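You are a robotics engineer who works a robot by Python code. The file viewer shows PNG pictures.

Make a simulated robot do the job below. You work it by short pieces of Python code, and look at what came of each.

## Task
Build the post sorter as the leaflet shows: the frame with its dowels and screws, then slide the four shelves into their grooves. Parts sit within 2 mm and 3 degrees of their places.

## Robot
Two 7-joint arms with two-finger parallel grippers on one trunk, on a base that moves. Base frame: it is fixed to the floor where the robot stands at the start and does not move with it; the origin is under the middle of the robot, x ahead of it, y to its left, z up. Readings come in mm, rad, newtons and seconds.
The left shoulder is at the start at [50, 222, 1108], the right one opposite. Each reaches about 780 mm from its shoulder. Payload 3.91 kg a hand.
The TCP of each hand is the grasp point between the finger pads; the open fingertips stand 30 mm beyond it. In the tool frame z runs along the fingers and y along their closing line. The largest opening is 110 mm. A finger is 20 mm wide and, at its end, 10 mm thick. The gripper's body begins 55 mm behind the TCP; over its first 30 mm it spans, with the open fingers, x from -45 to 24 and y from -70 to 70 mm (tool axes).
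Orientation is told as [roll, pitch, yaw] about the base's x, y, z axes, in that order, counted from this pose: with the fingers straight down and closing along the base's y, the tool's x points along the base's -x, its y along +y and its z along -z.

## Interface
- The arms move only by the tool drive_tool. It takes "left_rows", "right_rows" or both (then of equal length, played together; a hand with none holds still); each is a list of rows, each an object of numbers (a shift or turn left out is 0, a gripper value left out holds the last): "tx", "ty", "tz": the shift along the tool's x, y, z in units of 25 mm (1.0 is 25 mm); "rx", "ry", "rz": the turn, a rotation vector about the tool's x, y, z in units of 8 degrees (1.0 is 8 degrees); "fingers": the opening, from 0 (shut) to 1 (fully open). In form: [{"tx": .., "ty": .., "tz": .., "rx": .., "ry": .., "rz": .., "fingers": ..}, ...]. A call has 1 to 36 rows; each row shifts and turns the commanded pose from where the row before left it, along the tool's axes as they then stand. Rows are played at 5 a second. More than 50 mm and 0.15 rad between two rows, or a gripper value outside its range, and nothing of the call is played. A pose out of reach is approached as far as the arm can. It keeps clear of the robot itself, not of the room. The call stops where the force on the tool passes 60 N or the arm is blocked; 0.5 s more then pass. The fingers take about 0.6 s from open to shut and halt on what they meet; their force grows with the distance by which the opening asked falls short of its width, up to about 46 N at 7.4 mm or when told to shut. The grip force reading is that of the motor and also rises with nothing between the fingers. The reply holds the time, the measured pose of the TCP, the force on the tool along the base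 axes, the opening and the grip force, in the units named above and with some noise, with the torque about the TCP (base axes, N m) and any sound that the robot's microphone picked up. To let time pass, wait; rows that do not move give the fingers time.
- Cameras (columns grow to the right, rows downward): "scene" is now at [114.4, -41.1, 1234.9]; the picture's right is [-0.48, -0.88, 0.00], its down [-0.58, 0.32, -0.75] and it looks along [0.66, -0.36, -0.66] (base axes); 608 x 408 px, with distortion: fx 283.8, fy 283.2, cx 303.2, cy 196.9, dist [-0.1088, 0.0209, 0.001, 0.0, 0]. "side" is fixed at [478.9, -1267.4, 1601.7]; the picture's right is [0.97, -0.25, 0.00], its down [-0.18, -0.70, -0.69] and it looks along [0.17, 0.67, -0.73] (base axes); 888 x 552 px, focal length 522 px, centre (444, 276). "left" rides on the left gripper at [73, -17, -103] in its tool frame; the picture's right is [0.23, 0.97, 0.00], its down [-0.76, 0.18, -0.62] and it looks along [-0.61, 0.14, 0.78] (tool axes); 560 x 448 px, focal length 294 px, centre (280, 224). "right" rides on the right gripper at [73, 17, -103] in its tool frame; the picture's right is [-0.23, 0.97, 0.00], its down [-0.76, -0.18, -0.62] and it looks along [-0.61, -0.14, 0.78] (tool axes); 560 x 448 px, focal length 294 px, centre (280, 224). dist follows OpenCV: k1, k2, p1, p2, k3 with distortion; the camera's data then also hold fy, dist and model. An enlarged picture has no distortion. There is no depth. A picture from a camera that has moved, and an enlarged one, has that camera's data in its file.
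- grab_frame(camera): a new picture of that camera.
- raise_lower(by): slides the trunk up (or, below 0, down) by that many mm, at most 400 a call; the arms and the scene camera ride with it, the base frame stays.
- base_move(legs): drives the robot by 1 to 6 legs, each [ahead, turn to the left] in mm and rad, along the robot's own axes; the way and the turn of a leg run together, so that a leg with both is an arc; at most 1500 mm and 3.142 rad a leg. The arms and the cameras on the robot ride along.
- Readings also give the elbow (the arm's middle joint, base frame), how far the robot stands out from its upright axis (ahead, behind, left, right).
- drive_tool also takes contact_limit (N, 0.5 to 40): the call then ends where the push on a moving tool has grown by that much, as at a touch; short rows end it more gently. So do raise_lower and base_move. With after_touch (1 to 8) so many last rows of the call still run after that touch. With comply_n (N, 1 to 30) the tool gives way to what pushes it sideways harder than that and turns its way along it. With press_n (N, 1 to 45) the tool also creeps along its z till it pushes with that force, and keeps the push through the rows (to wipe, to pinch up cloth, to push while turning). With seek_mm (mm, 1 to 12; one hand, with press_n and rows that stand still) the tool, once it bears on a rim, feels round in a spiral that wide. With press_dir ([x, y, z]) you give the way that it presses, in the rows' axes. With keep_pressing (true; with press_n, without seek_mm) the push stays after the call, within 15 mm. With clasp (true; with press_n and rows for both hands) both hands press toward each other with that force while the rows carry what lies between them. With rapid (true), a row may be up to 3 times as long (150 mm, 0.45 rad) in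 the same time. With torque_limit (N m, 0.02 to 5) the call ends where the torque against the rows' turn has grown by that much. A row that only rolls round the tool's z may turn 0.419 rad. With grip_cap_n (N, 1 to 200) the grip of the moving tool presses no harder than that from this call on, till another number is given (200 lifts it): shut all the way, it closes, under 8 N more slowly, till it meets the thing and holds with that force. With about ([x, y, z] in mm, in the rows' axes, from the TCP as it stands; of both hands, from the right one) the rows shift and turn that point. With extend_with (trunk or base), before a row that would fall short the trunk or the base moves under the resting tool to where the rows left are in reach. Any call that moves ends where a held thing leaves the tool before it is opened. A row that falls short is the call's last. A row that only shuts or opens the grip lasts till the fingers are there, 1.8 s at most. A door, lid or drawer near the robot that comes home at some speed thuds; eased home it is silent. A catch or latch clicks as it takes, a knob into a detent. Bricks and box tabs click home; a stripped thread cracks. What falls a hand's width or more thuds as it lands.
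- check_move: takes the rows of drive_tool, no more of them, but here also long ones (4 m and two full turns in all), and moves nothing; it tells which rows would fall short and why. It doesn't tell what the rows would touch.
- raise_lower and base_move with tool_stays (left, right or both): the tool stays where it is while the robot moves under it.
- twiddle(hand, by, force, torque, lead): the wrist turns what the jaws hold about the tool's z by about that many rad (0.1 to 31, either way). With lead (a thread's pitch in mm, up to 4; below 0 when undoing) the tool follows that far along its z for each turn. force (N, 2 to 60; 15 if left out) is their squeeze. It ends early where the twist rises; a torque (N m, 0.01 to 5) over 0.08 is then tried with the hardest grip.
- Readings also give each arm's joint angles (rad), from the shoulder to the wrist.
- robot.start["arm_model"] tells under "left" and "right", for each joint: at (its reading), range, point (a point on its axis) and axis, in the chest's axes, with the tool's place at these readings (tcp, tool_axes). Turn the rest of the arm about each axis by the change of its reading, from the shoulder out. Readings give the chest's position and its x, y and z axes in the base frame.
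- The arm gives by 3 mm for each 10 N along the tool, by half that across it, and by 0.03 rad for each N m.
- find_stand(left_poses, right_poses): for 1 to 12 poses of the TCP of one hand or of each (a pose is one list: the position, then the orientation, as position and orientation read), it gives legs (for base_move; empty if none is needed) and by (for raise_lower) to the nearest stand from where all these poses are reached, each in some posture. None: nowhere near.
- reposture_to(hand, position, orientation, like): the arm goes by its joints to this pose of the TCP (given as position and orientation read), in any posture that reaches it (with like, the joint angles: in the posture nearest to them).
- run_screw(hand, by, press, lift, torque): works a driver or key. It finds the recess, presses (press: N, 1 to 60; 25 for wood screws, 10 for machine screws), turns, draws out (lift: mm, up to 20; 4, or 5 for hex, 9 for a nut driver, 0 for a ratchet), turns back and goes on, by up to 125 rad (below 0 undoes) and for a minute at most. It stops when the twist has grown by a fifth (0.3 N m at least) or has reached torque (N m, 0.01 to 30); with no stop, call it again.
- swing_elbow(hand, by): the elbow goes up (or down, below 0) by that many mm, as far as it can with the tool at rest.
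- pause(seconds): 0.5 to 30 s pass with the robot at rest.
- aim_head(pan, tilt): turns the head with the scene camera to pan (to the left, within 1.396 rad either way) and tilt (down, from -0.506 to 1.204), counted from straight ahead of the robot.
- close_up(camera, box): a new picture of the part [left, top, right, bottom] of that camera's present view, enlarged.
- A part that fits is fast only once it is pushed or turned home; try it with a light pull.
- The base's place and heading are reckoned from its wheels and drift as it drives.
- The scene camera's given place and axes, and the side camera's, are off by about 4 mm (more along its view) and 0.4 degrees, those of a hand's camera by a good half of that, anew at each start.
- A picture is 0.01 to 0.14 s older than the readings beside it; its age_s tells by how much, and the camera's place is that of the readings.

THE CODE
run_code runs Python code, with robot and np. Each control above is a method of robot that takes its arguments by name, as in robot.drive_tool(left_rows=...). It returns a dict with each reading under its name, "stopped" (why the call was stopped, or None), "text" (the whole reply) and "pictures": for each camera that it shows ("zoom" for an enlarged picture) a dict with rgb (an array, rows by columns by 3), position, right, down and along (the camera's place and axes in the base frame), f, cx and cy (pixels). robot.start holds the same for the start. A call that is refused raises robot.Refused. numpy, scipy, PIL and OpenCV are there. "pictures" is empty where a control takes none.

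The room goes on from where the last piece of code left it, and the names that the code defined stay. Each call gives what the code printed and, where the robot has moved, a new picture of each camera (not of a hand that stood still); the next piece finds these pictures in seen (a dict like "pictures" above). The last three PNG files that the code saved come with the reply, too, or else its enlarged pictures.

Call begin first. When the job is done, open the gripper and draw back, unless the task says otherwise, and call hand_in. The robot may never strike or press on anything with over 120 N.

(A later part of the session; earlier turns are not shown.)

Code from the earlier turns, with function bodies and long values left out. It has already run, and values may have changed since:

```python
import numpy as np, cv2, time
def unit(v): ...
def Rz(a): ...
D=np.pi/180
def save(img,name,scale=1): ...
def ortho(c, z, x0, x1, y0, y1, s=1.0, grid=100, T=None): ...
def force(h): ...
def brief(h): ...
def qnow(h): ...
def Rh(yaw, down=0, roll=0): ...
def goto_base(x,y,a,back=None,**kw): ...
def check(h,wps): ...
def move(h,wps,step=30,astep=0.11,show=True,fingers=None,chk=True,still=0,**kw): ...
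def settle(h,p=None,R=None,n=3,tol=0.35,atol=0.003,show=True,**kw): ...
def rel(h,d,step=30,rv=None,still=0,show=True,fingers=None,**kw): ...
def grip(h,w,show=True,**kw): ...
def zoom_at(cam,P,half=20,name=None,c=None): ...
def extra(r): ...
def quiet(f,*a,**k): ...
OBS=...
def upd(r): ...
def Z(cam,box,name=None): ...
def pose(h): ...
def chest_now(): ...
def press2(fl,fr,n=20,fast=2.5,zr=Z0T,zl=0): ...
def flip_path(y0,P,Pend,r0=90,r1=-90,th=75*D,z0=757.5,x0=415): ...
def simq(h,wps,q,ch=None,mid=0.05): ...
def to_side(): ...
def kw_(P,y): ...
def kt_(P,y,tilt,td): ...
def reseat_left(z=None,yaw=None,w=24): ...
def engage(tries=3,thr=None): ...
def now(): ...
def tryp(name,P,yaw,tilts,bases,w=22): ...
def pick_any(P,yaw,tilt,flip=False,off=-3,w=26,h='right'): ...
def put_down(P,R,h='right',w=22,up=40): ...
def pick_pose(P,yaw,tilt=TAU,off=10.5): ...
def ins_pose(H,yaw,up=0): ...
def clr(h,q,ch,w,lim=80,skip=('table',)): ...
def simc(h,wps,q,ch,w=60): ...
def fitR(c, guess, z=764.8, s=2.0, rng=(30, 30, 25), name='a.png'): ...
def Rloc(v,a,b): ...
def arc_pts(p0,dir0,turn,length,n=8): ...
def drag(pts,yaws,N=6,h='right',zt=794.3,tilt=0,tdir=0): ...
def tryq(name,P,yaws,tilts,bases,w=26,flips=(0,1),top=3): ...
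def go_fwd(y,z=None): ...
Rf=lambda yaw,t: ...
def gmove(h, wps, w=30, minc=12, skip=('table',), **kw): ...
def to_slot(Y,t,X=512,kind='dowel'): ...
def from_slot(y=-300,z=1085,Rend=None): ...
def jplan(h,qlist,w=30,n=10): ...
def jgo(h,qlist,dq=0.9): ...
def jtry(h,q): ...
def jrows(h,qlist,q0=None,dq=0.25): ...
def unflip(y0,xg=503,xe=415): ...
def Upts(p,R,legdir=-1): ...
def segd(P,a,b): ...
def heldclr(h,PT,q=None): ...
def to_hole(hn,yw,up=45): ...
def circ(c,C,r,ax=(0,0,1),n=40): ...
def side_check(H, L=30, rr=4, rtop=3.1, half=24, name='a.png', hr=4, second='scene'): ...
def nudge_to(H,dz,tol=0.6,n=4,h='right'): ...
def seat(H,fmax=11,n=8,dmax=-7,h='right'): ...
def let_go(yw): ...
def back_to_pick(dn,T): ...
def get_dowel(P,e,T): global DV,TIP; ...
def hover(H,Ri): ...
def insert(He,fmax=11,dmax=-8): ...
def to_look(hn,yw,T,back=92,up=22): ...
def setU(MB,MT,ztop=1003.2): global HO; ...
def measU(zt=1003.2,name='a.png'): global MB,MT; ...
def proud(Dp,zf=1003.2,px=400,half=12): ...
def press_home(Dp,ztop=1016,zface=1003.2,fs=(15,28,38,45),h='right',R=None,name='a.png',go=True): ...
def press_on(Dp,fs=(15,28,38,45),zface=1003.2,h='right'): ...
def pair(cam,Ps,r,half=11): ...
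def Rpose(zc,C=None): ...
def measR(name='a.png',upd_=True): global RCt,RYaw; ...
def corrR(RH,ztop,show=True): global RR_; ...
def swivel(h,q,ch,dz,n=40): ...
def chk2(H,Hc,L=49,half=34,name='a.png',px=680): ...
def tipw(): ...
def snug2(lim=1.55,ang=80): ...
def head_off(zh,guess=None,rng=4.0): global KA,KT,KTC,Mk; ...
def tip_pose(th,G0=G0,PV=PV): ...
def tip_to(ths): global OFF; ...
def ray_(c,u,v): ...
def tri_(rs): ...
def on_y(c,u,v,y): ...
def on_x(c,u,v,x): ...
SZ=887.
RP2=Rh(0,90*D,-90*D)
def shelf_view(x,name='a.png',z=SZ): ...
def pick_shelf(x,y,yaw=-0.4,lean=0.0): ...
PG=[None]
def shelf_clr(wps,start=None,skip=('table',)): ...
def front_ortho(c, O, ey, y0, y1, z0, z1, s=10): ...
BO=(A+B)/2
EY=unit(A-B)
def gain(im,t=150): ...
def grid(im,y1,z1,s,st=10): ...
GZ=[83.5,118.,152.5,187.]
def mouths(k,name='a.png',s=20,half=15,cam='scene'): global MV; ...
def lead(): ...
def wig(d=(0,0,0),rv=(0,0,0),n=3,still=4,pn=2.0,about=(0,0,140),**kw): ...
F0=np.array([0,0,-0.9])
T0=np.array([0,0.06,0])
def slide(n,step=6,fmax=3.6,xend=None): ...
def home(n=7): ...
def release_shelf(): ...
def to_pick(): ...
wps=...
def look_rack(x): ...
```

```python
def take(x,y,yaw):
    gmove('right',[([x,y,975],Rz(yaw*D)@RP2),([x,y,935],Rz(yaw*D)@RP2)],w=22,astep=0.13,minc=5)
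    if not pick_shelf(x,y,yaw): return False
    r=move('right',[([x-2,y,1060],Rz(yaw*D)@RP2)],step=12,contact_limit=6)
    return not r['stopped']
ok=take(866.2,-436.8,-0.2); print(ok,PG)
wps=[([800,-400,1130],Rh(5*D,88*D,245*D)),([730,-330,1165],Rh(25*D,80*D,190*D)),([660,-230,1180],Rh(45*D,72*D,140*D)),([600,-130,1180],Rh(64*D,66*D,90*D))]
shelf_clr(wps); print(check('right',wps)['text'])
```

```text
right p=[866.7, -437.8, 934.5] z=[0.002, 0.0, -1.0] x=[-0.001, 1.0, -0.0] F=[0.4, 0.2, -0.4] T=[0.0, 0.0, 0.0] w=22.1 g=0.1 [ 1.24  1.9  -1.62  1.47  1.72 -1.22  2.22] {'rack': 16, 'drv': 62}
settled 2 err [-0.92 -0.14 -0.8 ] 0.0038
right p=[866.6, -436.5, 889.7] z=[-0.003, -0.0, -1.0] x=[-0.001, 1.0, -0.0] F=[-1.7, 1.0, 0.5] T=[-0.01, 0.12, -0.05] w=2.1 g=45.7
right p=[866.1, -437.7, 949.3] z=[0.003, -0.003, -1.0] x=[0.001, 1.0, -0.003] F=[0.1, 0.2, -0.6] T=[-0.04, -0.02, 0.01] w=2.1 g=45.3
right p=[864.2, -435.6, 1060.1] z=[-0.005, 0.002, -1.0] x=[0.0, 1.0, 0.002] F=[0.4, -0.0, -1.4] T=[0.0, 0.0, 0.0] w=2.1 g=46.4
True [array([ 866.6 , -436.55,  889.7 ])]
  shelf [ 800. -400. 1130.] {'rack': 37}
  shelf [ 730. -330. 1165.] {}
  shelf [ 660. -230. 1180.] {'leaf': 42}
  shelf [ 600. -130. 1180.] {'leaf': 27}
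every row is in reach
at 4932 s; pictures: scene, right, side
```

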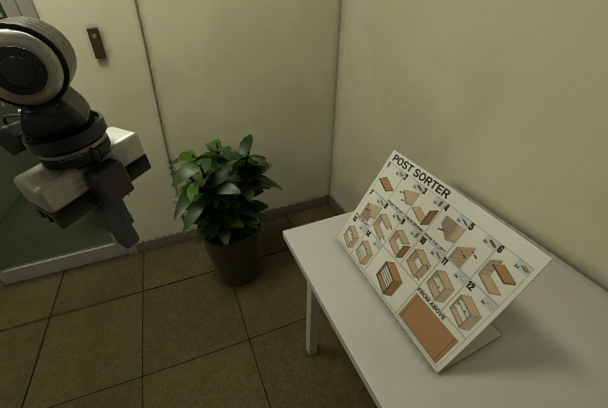

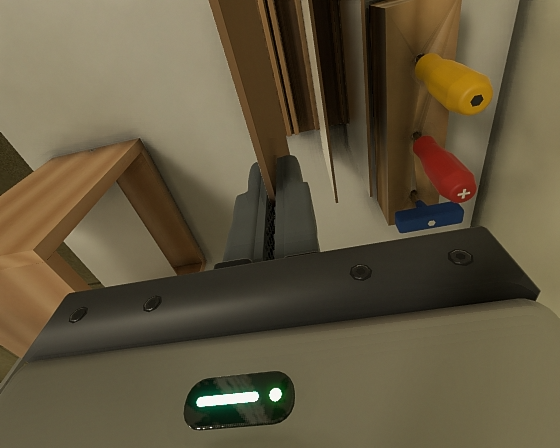

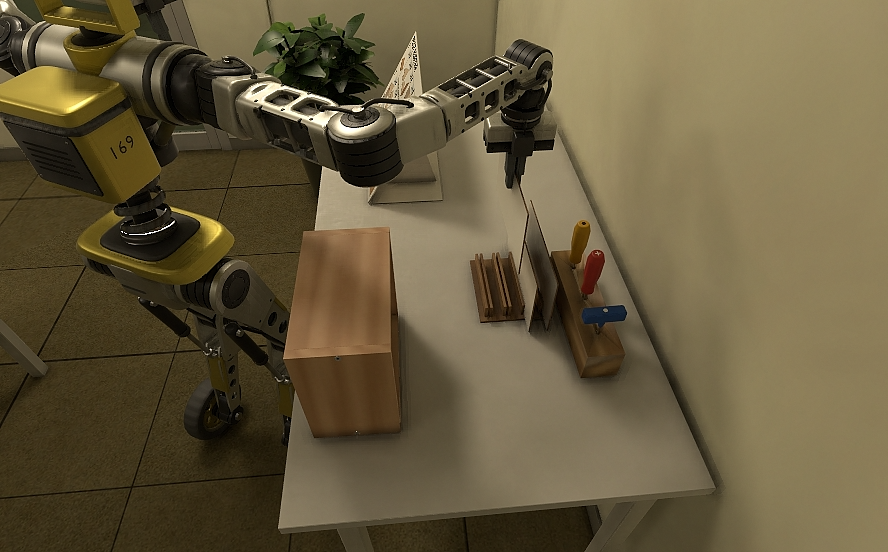

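```python
def to_insert(k):
    r=upd(robot.raise_lower(by=1225-chest_now()[0][2]))
    wps=[([800,-400,1150],Rh(5*D,88*D,250*D)),([730,-330,1180],Rh(25*D,80*D,195*D)),([660,-230,1195],Rh(45*D,72*D,140*D)),([600,-120,1200],Rh(64*D,66*D,90*D))]
    shelf_clr(wps); gmove('right',wps,w=3,astep=0.11)
    r=goto_base(-90,-560,0,back=True); print(extra(r))
    if r['stopped']: return False
    r=upd(robot.raise_lower(by=1070+34.5*k-chest_now()[0][2])); print(brief('right'))
    return True
def box_front(name='a.png'):
    # crops around the two lower front corners, drawn on the table plane
    ims=[]
    for sg in (1,-1):
        P=BO+sg*134*EY; cz=zoom_at('scene',P,25); ims.append(gain(ortho(cz,750,P[0]-25,P[0]+25,P[1]-25,P[1]+25,10,5),170))
    save(np.hstack(ims),name)
ok=to_insert(1); box_front()
```

```text
shelf [ 800. -400. 1150.] {'rack': 62}
  shelf [ 730. -330. 1180.] {}
  shelf [ 660. -230. 1195.] {'leaf': 57}
  shelf [ 600. -120. 1200.] {'leaf': 45}
right p=[599.1, -120.1, 1199.9] z=[0.178, 0.369, -0.912] x=[0.898, -0.439, -0.002] F=[0.3, -0.0, -1.0] T=[0.03, 0.01, 0.01] w=2.1 g=46.1 [ 1.52  1.16 -0.89  2.22  1.57 -1.87 -0.58] {}
legs [[0.0, -0.431], [-357.848, 0.0], [0.0, -0.677]]
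stopped None base [ -94.54 -573.08   -0.01]
[]
right p=[282.8, -840.8, 1084.2] z=[0.403, 0.005, -0.915] x=[0.003, -1.0, -0.004] F=[-0.0, -0.3, -1.6] T=[0.02, 0.03, -0.03] w=2.1 g=45.7
at 4950 s; pictures: scene, right, left, side, a.png
```

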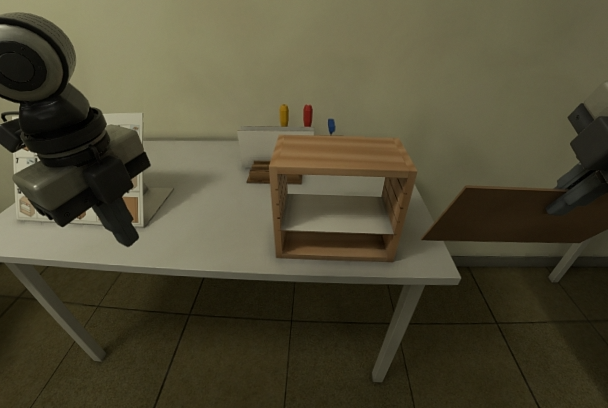

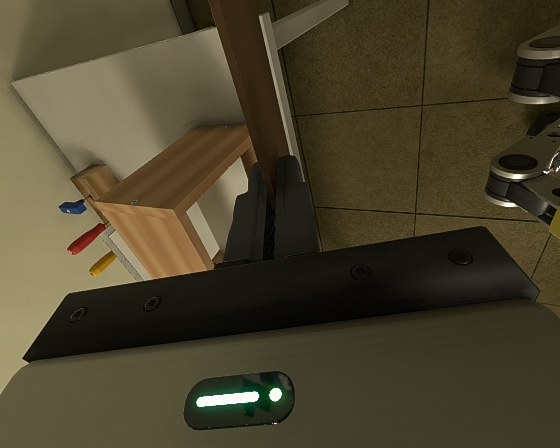

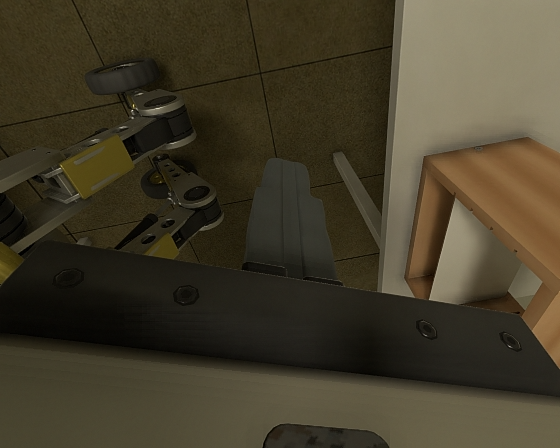

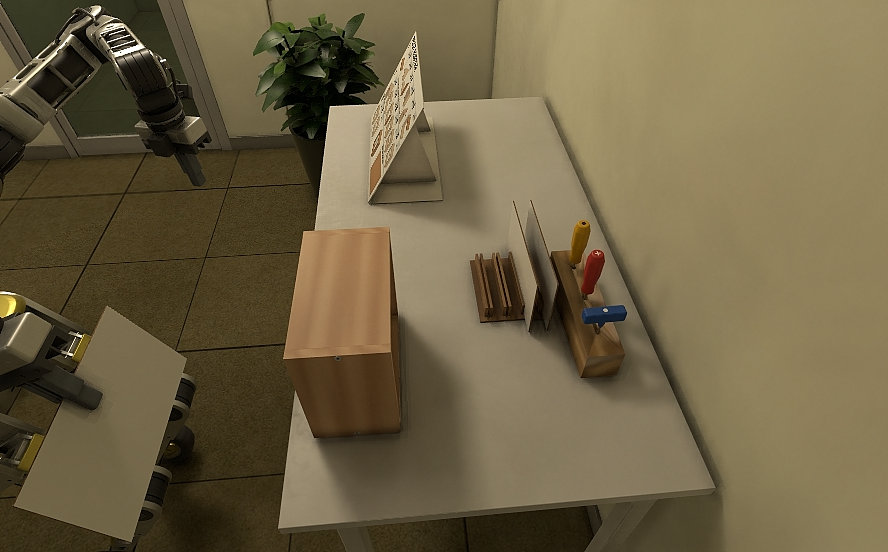

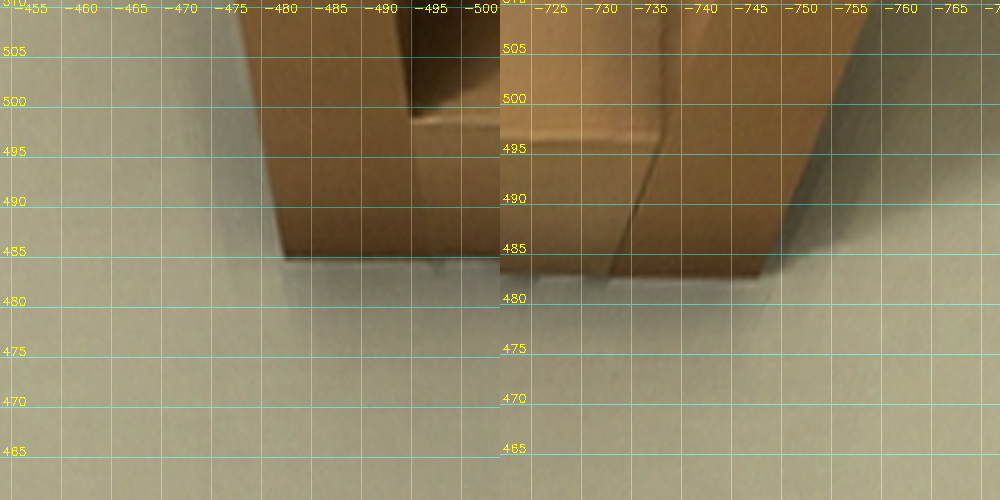

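```python
import inspect
print(now()); print(BO,EY,GZ)
```

```text
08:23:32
[ 485.56 -612.85  750.  ] [0. 1. 0.] [83.5, 118.0, 152.5, 187.0]
at 4950 s; pictures: none, as the robot has not moved
```

```python
cl=np.array([484.8,-482.3,750]); cr=np.array([482.6,-747.8,750])
BO=(cl+cr)/2; EY=unit(cl-cr); print(BO,EY,np.degrees(np.arctan2(-EY[0],EY[1])))
k=1; dz=34.5*k
RI=Rh(0,0,90*D)
wps=[([360,-800,930+dz],Rh(0,62*D,90*D)),([335,-720,870+dz],Rh(0,35*D,90*D)),([320,-650,840+dz],Rh(0,12*D,90*D)),([320,-613,830+dz],RI)]
shelf_clr(wps); print(check('right',wps)['text'][:600])
print(brief('right'))
```

```text
[ 483.7  -615.05  750.  ] [0.01 1.   0.  ] -0.47475642216127606
  shelf [ 360. -800.  964.] {'U': 61}
  shelf [ 335. -720.  904.] {'U': 37}
  shelf [ 320. -650.  874.] {'U': 30}
  shelf [ 320. -613.  864.] {'U': 27}
every row is in reach
right p=[282.8, -840.8, 1084.2] z=[0.403, 0.005, -0.915] x=[0.003, -1.0, -0.004] F=[-0.0, -0.3, -1.6] T=[0.02, 0.03, -0.03] w=2.1 g=45.7
at 4950 s; pictures: scene, side
```

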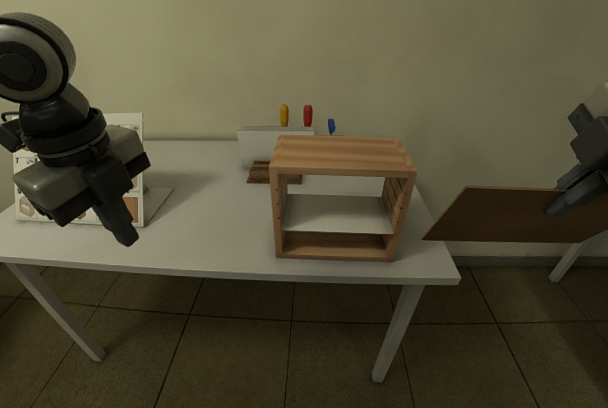

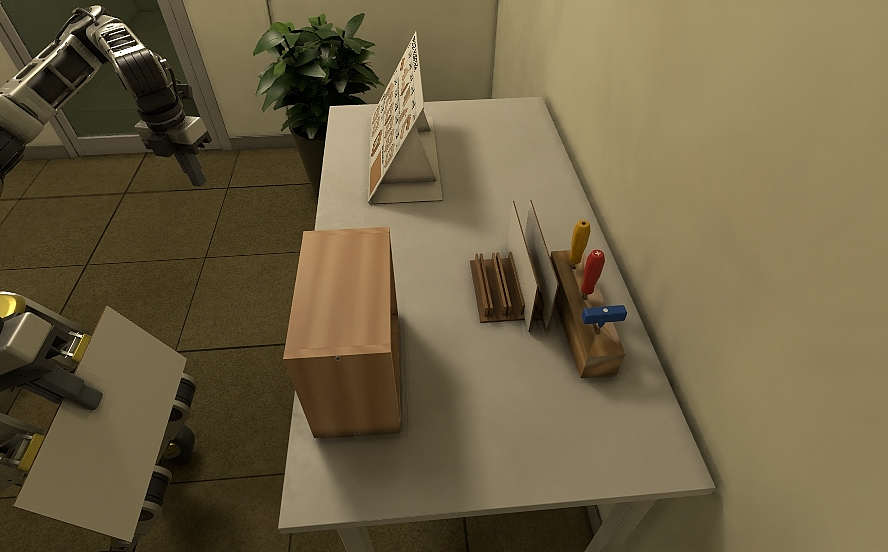

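```python
gmove('right',wps,w=3,astep=0.11)
settle('right',[322,-613,829.5+dz],RI)
print(brief('right'), lead())
```

```text
right p=[320.6, -612.1, 865.0] z=[1.0, -0.0, 0.003] x=[-0.0, -1.0, 0.0] F=[0.7, -0.2, -1.2] T=[0.01, 0.06, -0.02] w=2.1 g=45.7 [ 0.8   0.43 -1.74  2.01 -0.84 -1.69  0.1 ] {}
settled 2 err [0.25 1.14 0.7 ] 0.0022
right p=[321.8, -614.1, 863.3] z=[1.0, -0.0, -0.001] x=[-0.0, -1.0, 0.002] F=[-0.7, -0.2, -0.7] T=[-0.01, 0.02, -0.02] w=2.1 g=46.1 [array([ 461.76, -490.15,  862.94]), array([ 461.74, -738.14,  863.44])]
at 4957 s; pictures: scene, right, side
```

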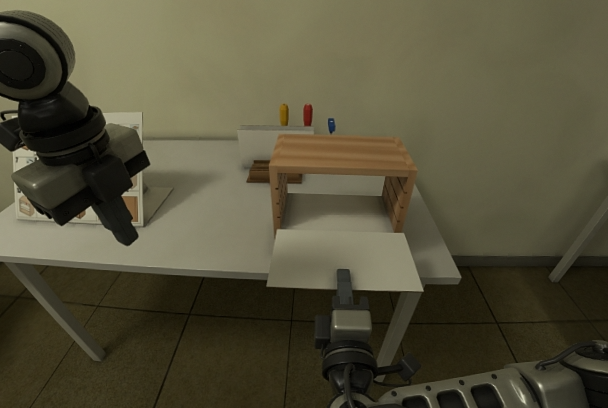

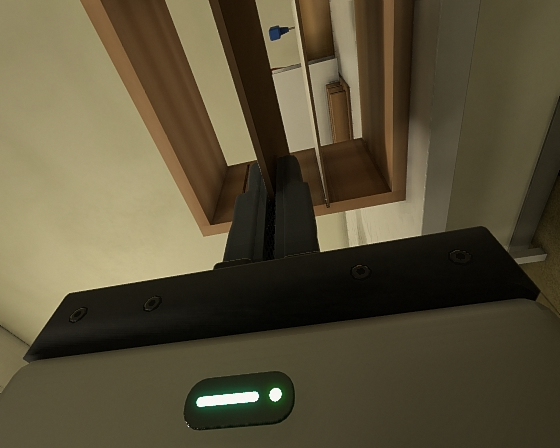

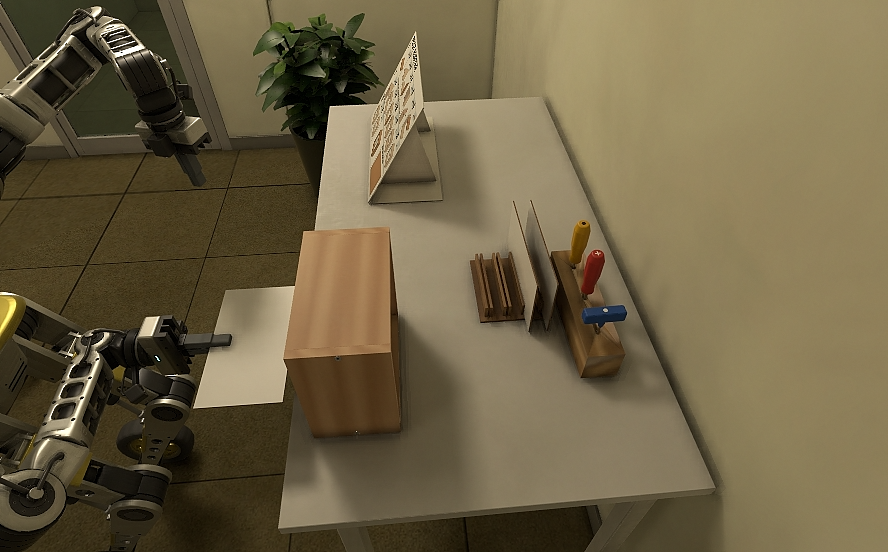

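```python
r=rel('right',[16,0,0],step=4,contact_limit=2,still=2)
r=rel('right',[18,0,0],step=1,contact_limit=1.5,still=2)
print(lead()); mouths(1)
```

```text
right p=[339.0, -613.4, 863.7] z=[1.0, -0.0, -0.001] x=[-0.0, -1.0, 0.002] F=[0.2, 0.3, -0.9] T=[-0.0, 0.06, 0.02] w=2.1 g=45.7
STOP stopped in row 16 (right hand): the force on the tool changed by as much as was asked; the commanded pose now lies on the row's line, as far along as the tool got
right p=[351.5, -615.2, 864.5] z=[1.0, -0.003, 0.001] x=[-0.003, -1.0, 0.002] F=[-0.6, -0.2, -1.2] T=[-0.03, 0.06, -0.05] w=2.1 g=46.2
[array([ 491.87, -491.58,  864.42]), array([ 491.11, -739.58,  864.92])]
at 4962 s; pictures: scene, right, side, a.png
```

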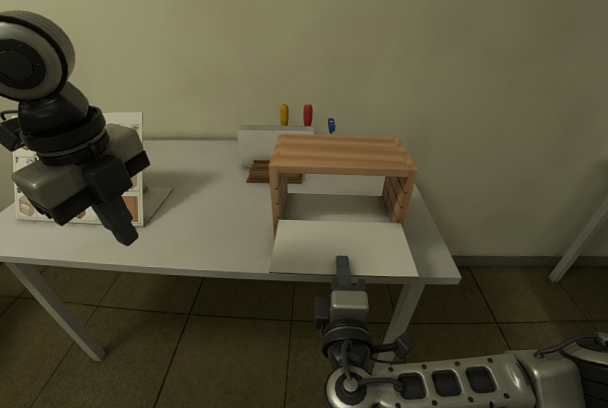

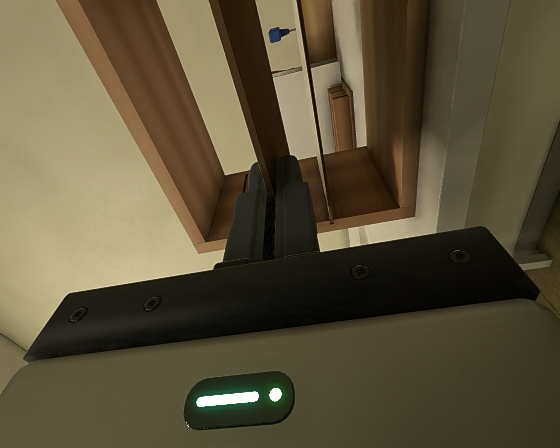

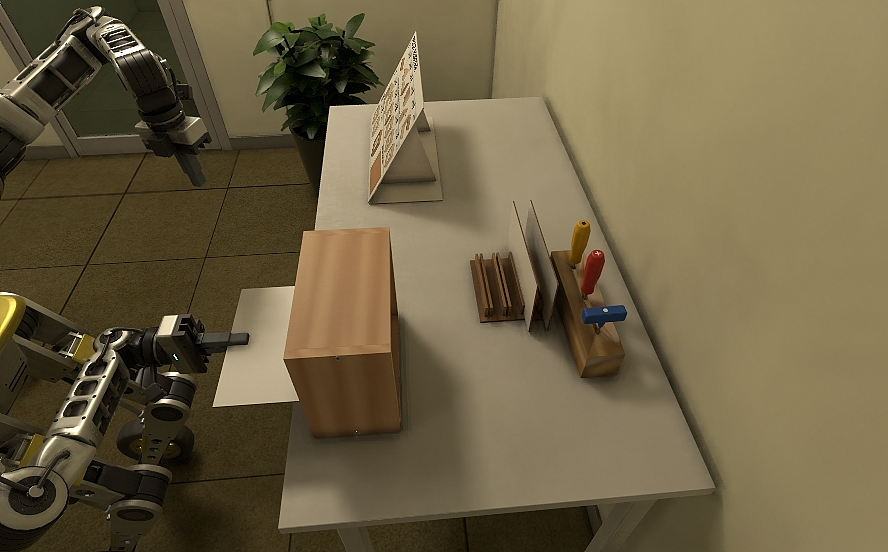

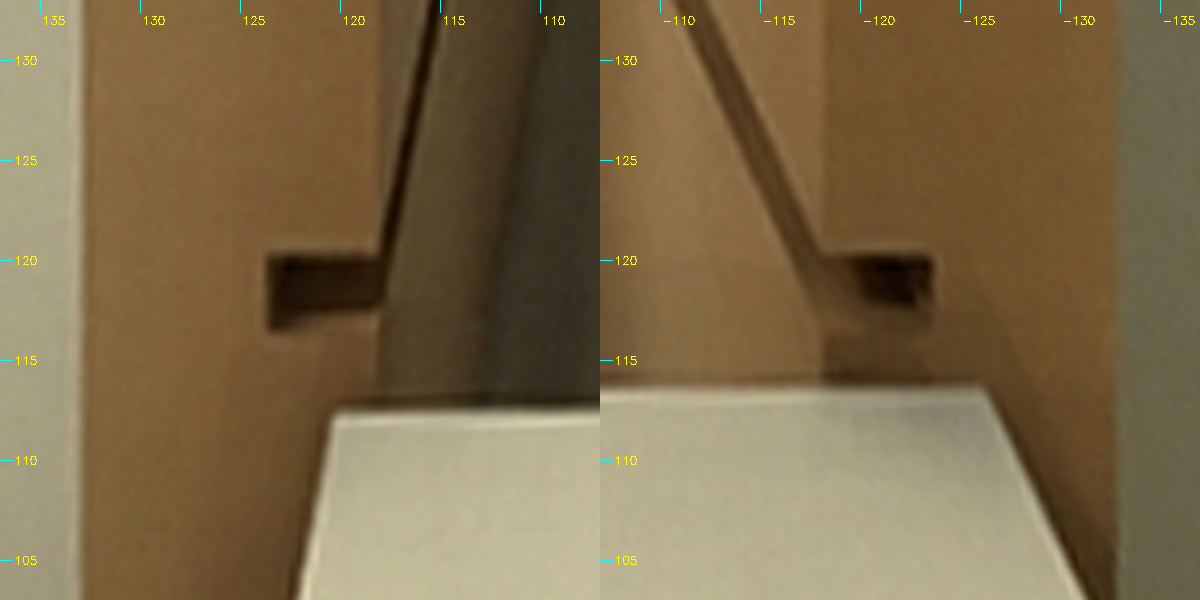

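```python
r=wig(d=(0,3,3),pn=1.5)
mouths(1); quiet()
```

```text
lead [[491.8, -486.2, 866.3], [491.8, -734.2, 866.1]] F [-2.1  0.8 -1. ] T [ 0.02  0.07 -0.21] []
Traceback (most recent call last):
  File "code478", line 3, in <module>
    mouths(1); quiet()
               ~~~~~^^
TypeError: quiet() missing 1 required positional argument: 'f'
at 4964 s; pictures: scene, right, side, a.png
```

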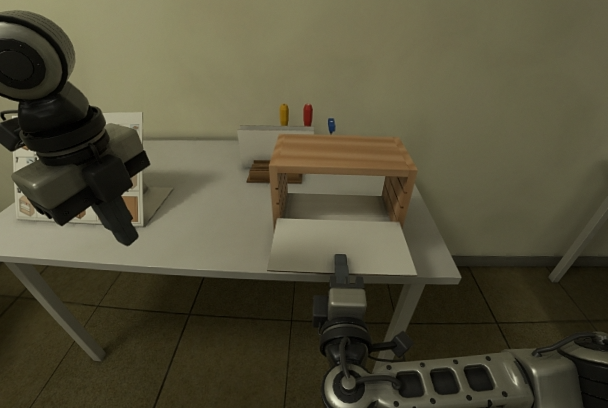

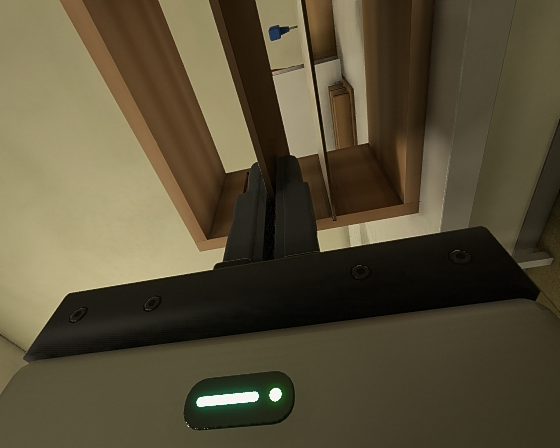

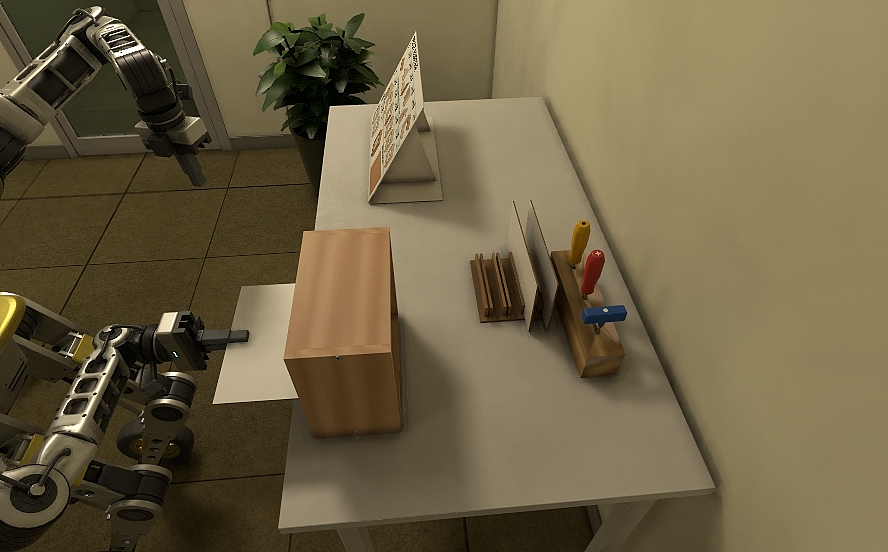

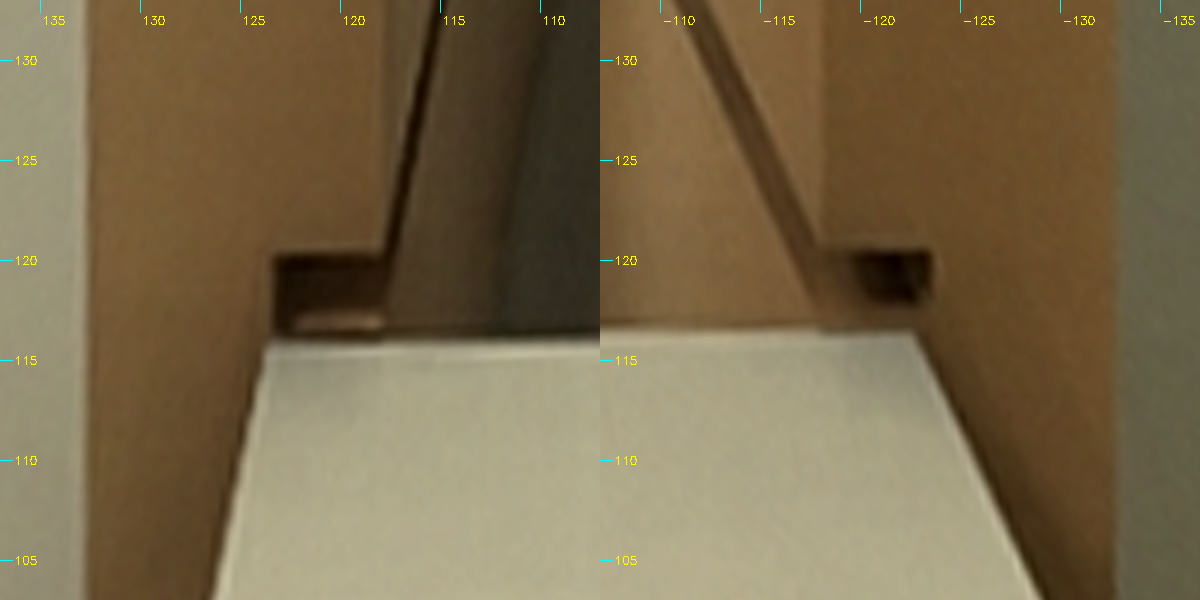

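```python
r=wig(d=(0,-0.6,3.6),rv=(0,0,-0.15),pn=1.5,n=4)
mouths(1)
```

```text
lead [[492.8, -486.2, 869.2], [493.7, -734.2, 869.7]] F [ 0.1  0.  -1.4] T [0.01 0.04 0.01] []
at 4966 s; pictures: scene, right, side, a.png
```

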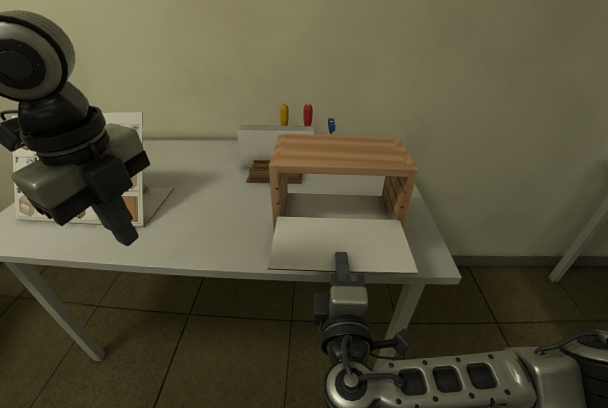

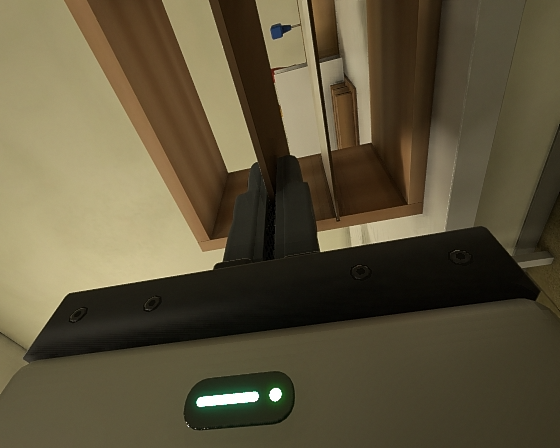

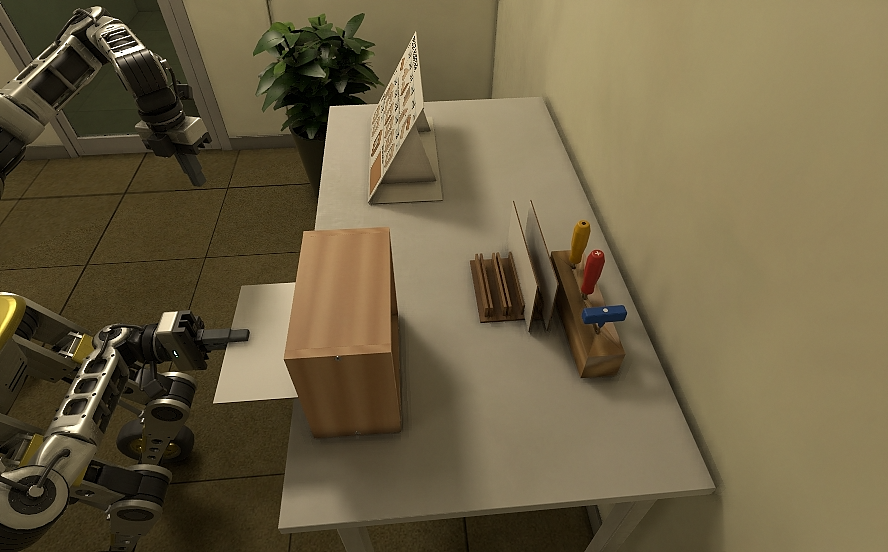

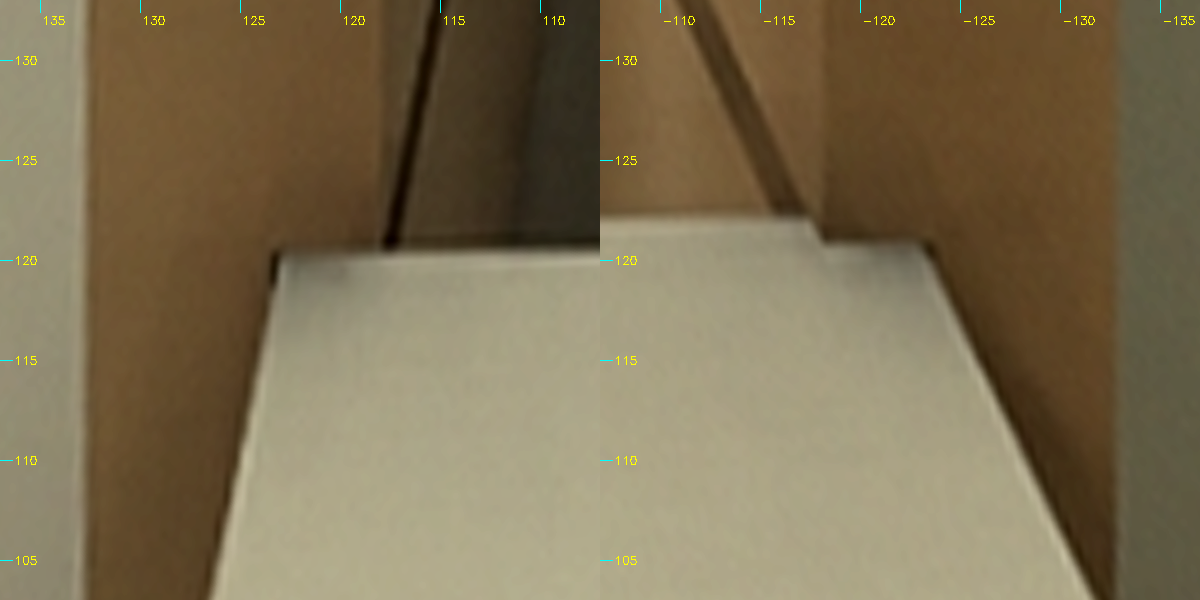

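```python
r=wig(d=(2.5,0,0),rv=(0,0,-0.3),pn=0,n=4,contact_limit=3)
mouths(1); print(F0,T0)
```

```text
lead [[498.0, -488.4, 870.3], [496.5, -736.4, 870.5]] F [-0.6 -0.1 -0.8] T [ 0.02  0.   -0.07] []
[ 0.   0.  -0.9] [0.   0.06 0.  ]
at 4968 s; pictures: scene, right, side, a.png
```

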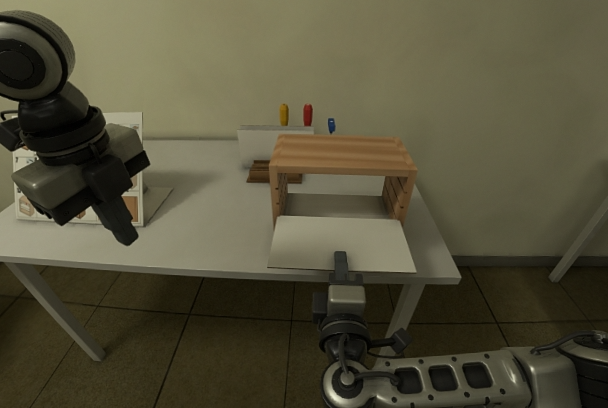

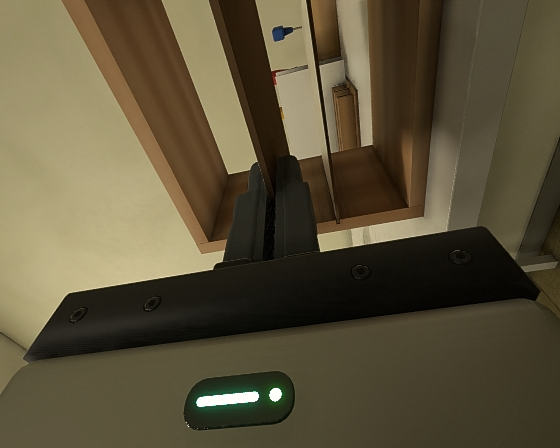

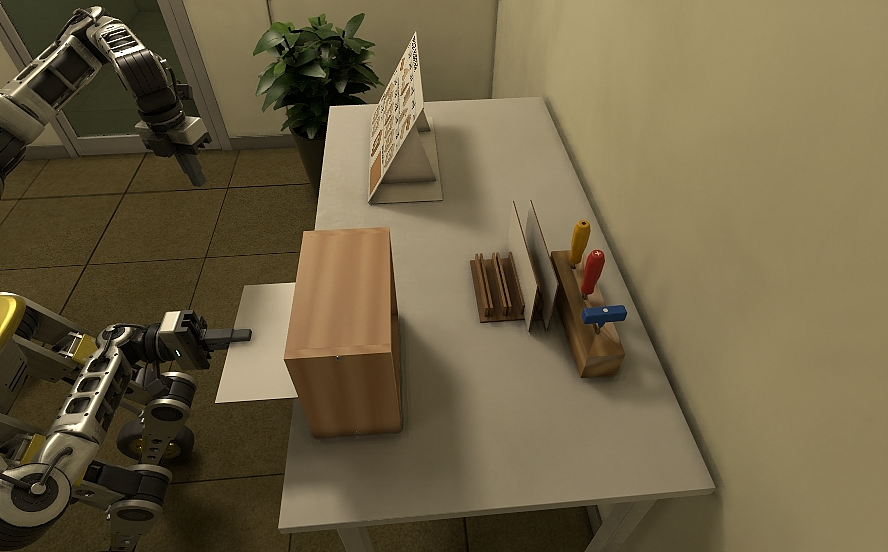

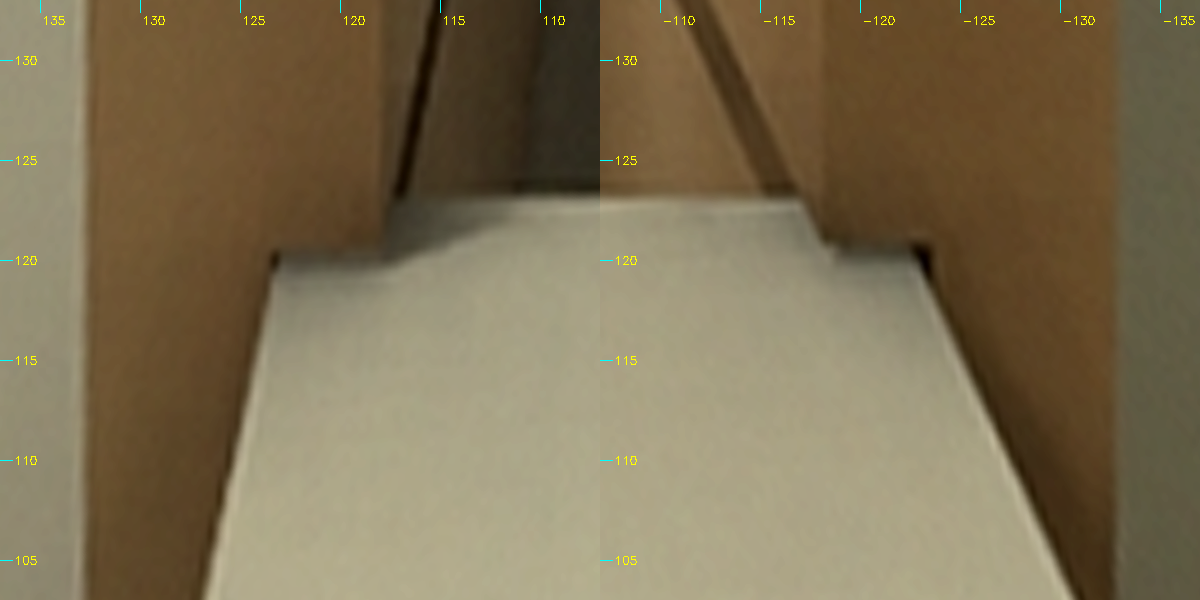

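```python
r=slide(4,5)
if not r['stopped']: r=slide(13,9,xend=480)
```

```text
[ 361.7 -610.3  869.2] yaw -0.35 pit 0.24 [ 0.6 -0.6 -0.5] [ 0.06  0.   -0.02] 
[ 367.4 -610.3  870.1] yaw -0.35 pit 0.24 [ 0.9 -0.3 -0.8] [-0.01 -0.    0.01] 
[ 372.1 -610.   868.4] yaw -0.35 pit 0.3 [ 0.2 -0.6  0.9] [ 0.01 -0.03 -0.01] 
[ 376.2 -610.8  868.3] yaw -0.35 pit 0.3 [ 0.1 -0.5  1. ] [-0.03 -0.04 -0.02] 
[ 386.6 -611.   870.8] yaw -0.35 pit 0.07 [ 0.1 -0.7  0.2] [0.01 0.03 0.04] 
[ 395.5 -610.6  870.3] yaw -0.35 pit 0.07 [-0.2  0.2  0.1] [-0.03  0.03 -0.03] 
[ 403.8 -611.7  869.2] yaw -0.23 pit 0.13 [ 0.4  0.8 -0.5] [-0.02 -0.    0.06] 
[ 411.7 -610.6  868.4] yaw -0.35 pit 0.18 [ 0.5 -0.5  0.6] [ 0.02 -0.02  0.03] 
[ 421.6 -610.5  870.9] yaw -0.35 pit 0.18 [ 0.4 -0.   0.4] [-0.01  0.02  0.  ] 
[ 432.2 -609.6  870.2] yaw -0.23 pit 0.13 [-0.1 -0.2 -0.3] [-0.03  0.01  0.01] 
[ 440.6 -610.8  870.1] yaw -0.23 pit 0.13 [ 0.5 -0.   0.9] [-0.    0.    0.05] 
[ 448.7 -611.5  869.6] yaw -0.4 pit 0.13 [ 0.2 -0.3 -0.4] [0.01 0.02 0.  ] 
[ 458.1 -611.4  869.3] yaw -0.4 pit 0.13 [-0.2 -0.4 -0.9] [-0.02 -0.02  0.02] 
[ 466.6 -610.8  869.7] yaw -0.23 pit 0.07 [-0.7 -0.1 -0.3] [-0.02 -0.03  0.02] 
[ 475.8 -612.   871. ] yaw -0.35 pit 0.24 [-0.5 -0.2 -0.2] [-0.01 -0.02  0.  ] 
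[ 485.3 -611.1  870.1] yaw -0.41 pit 0.07 [-0.2 -1.1  1.3] [ 0.02 -0.02 -0.02]
at 4995 s; pictures: scene, right, side
```

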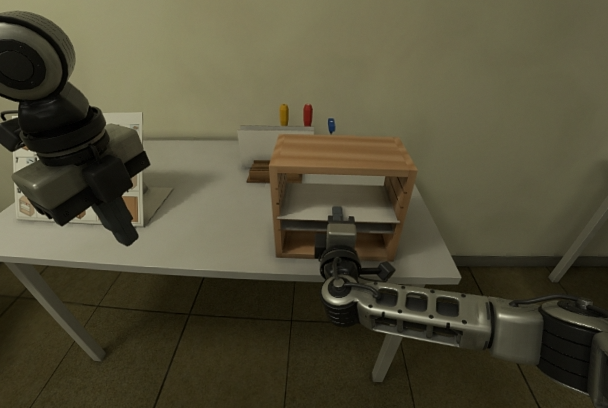

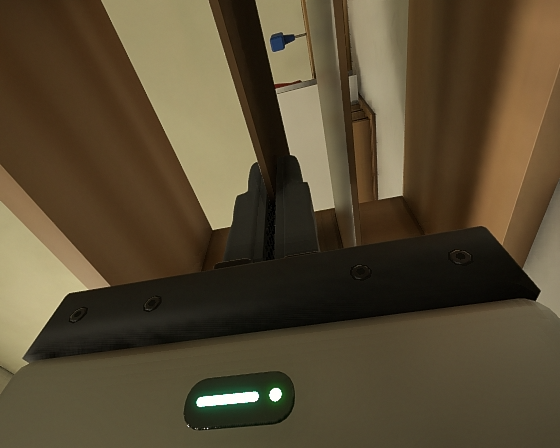

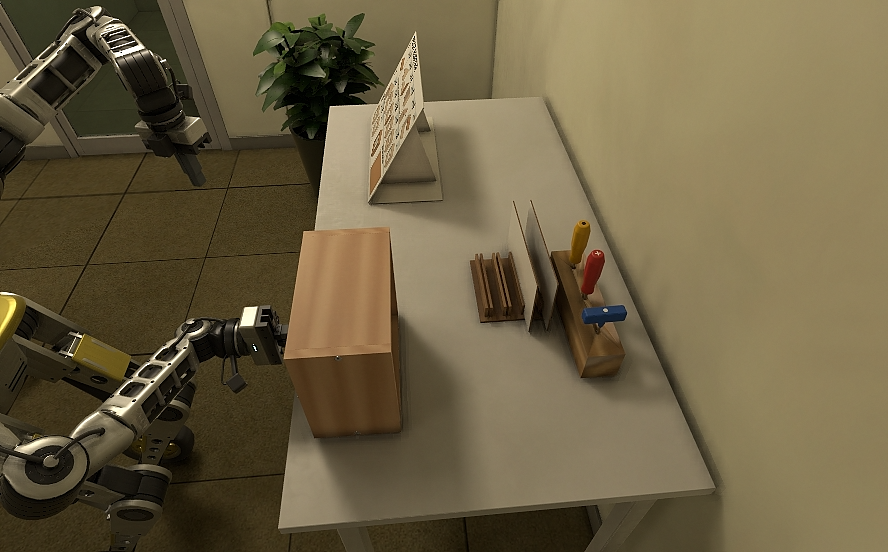

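```python
home(8); print(brief('right')); mouths(1)
```

```text
lead [[626.2, -487.9, 871.0], [624.9, -735.9, 870.7]] F [-0.7  0.2  1.3] T [-0.01  0.05  0.04] []
lead [[628.4, -488.5, 870.3], [626.9, -736.5, 870.3]] F [ 0.4  0.3 -0.4] T [0.02 0.05 0.02] []
lead [[630.6, -488.1, 871.5], [629.1, -736.1, 871.5]] F [ 0.7 -0.2 -1.1] T [0.02 0.07 0.  ] []
lead [[633.1, -488.3, 869.4], [631.8, -736.3, 869.4]] F [ 0.6 -1.  -1. ] T [0.02 0.05 0.  ] []
lead [[632.6, -488.9, 871.5], [631.3, -736.9, 871.5]] F [-1.2  0.4 -2. ] T [0.   0.09 0.09] []
lead [[632.6, -488.9, 871.4], [631.3, -736.9, 871.4]] F [-3.   1.  -1.9] T [-0.02  0.04 -0.02] []
right p=[491.9, -612.2, 871.2] z=[1.0, -0.005, 0.001] x=[-0.005, -1.0, 0.0] F=[-3.0, 1.0, -1.9] T=[-0.02, 0.04, -0.02] w=2.1 g=46.0
at 5003 s; pictures: scene, right, side, a.png
```

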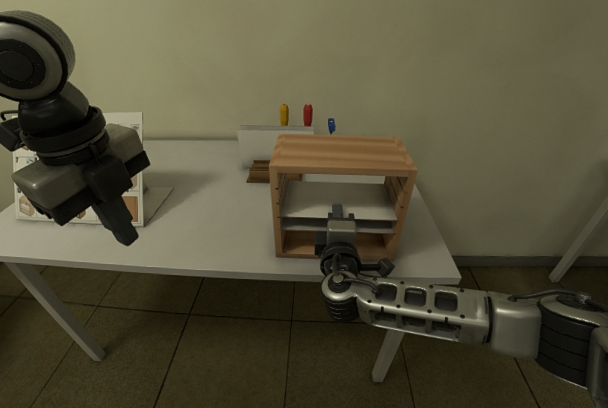

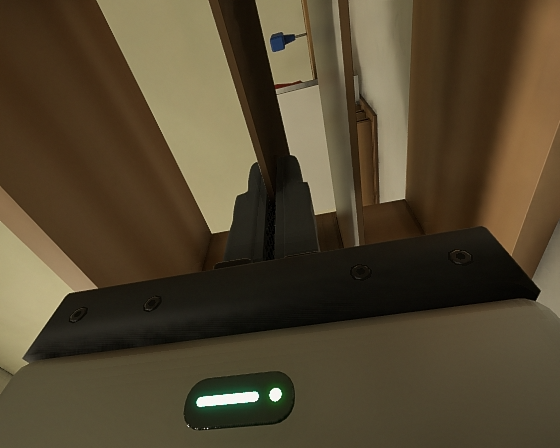

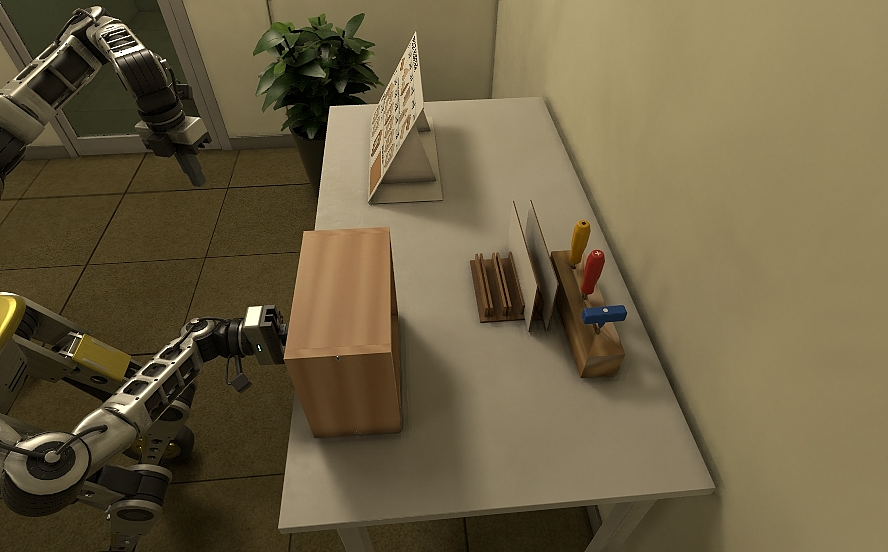

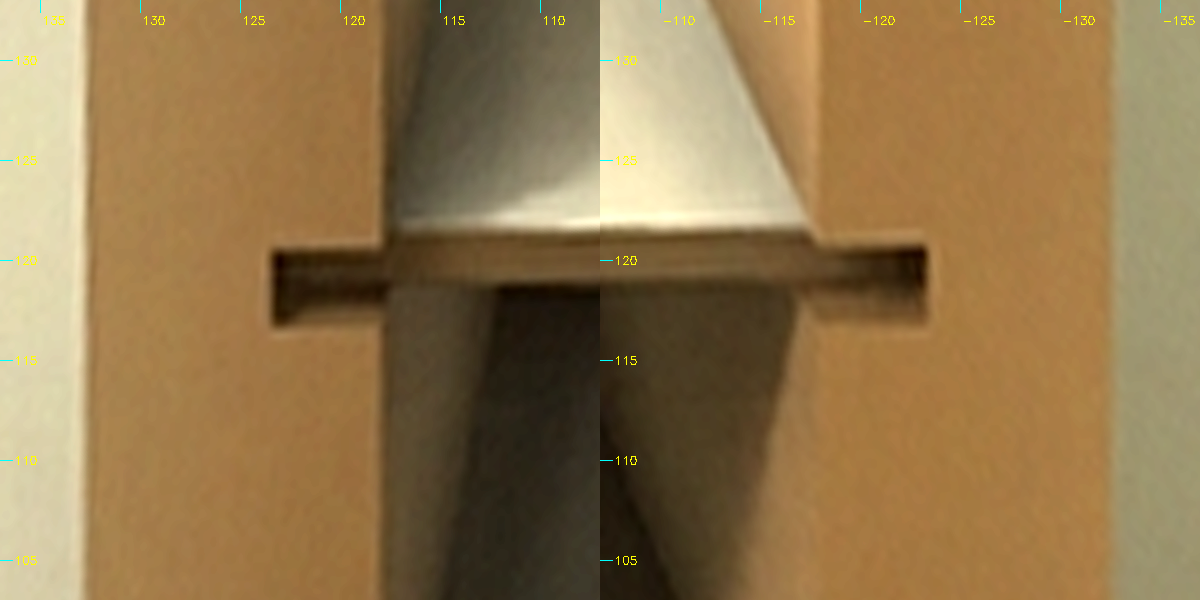

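```python
release_shelf(); 
mouths(1,'a.png'); mouths(0,'b.png')
```

```text
lead [[632.2, -488.5, 871.1], [631.7, -736.5, 871.4]] F [-2.7 -0.8 -0.2] T [0.02 0.   0.05] []
right p=[492.5, -612.3, 871.7] z=[1.0, -0.002, 0.001] x=[-0.002, -1.0, 0.001] F=[-0.0, 0.8, 0.1] T=[0.01, -0.01, 0.01] w=12.1 g=0.0
right p=[442.6, -610.8, 870.5] z=[1.0, -0.001, 0.001] x=[-0.001, -1.0, 0.001] F=[-0.4, 0.3, -0.6] T=[0.0, 0.0, 0.0] w=12.1 g=0.1
at 5009 s; pictures: scene, right, side, a.png, b.png
```

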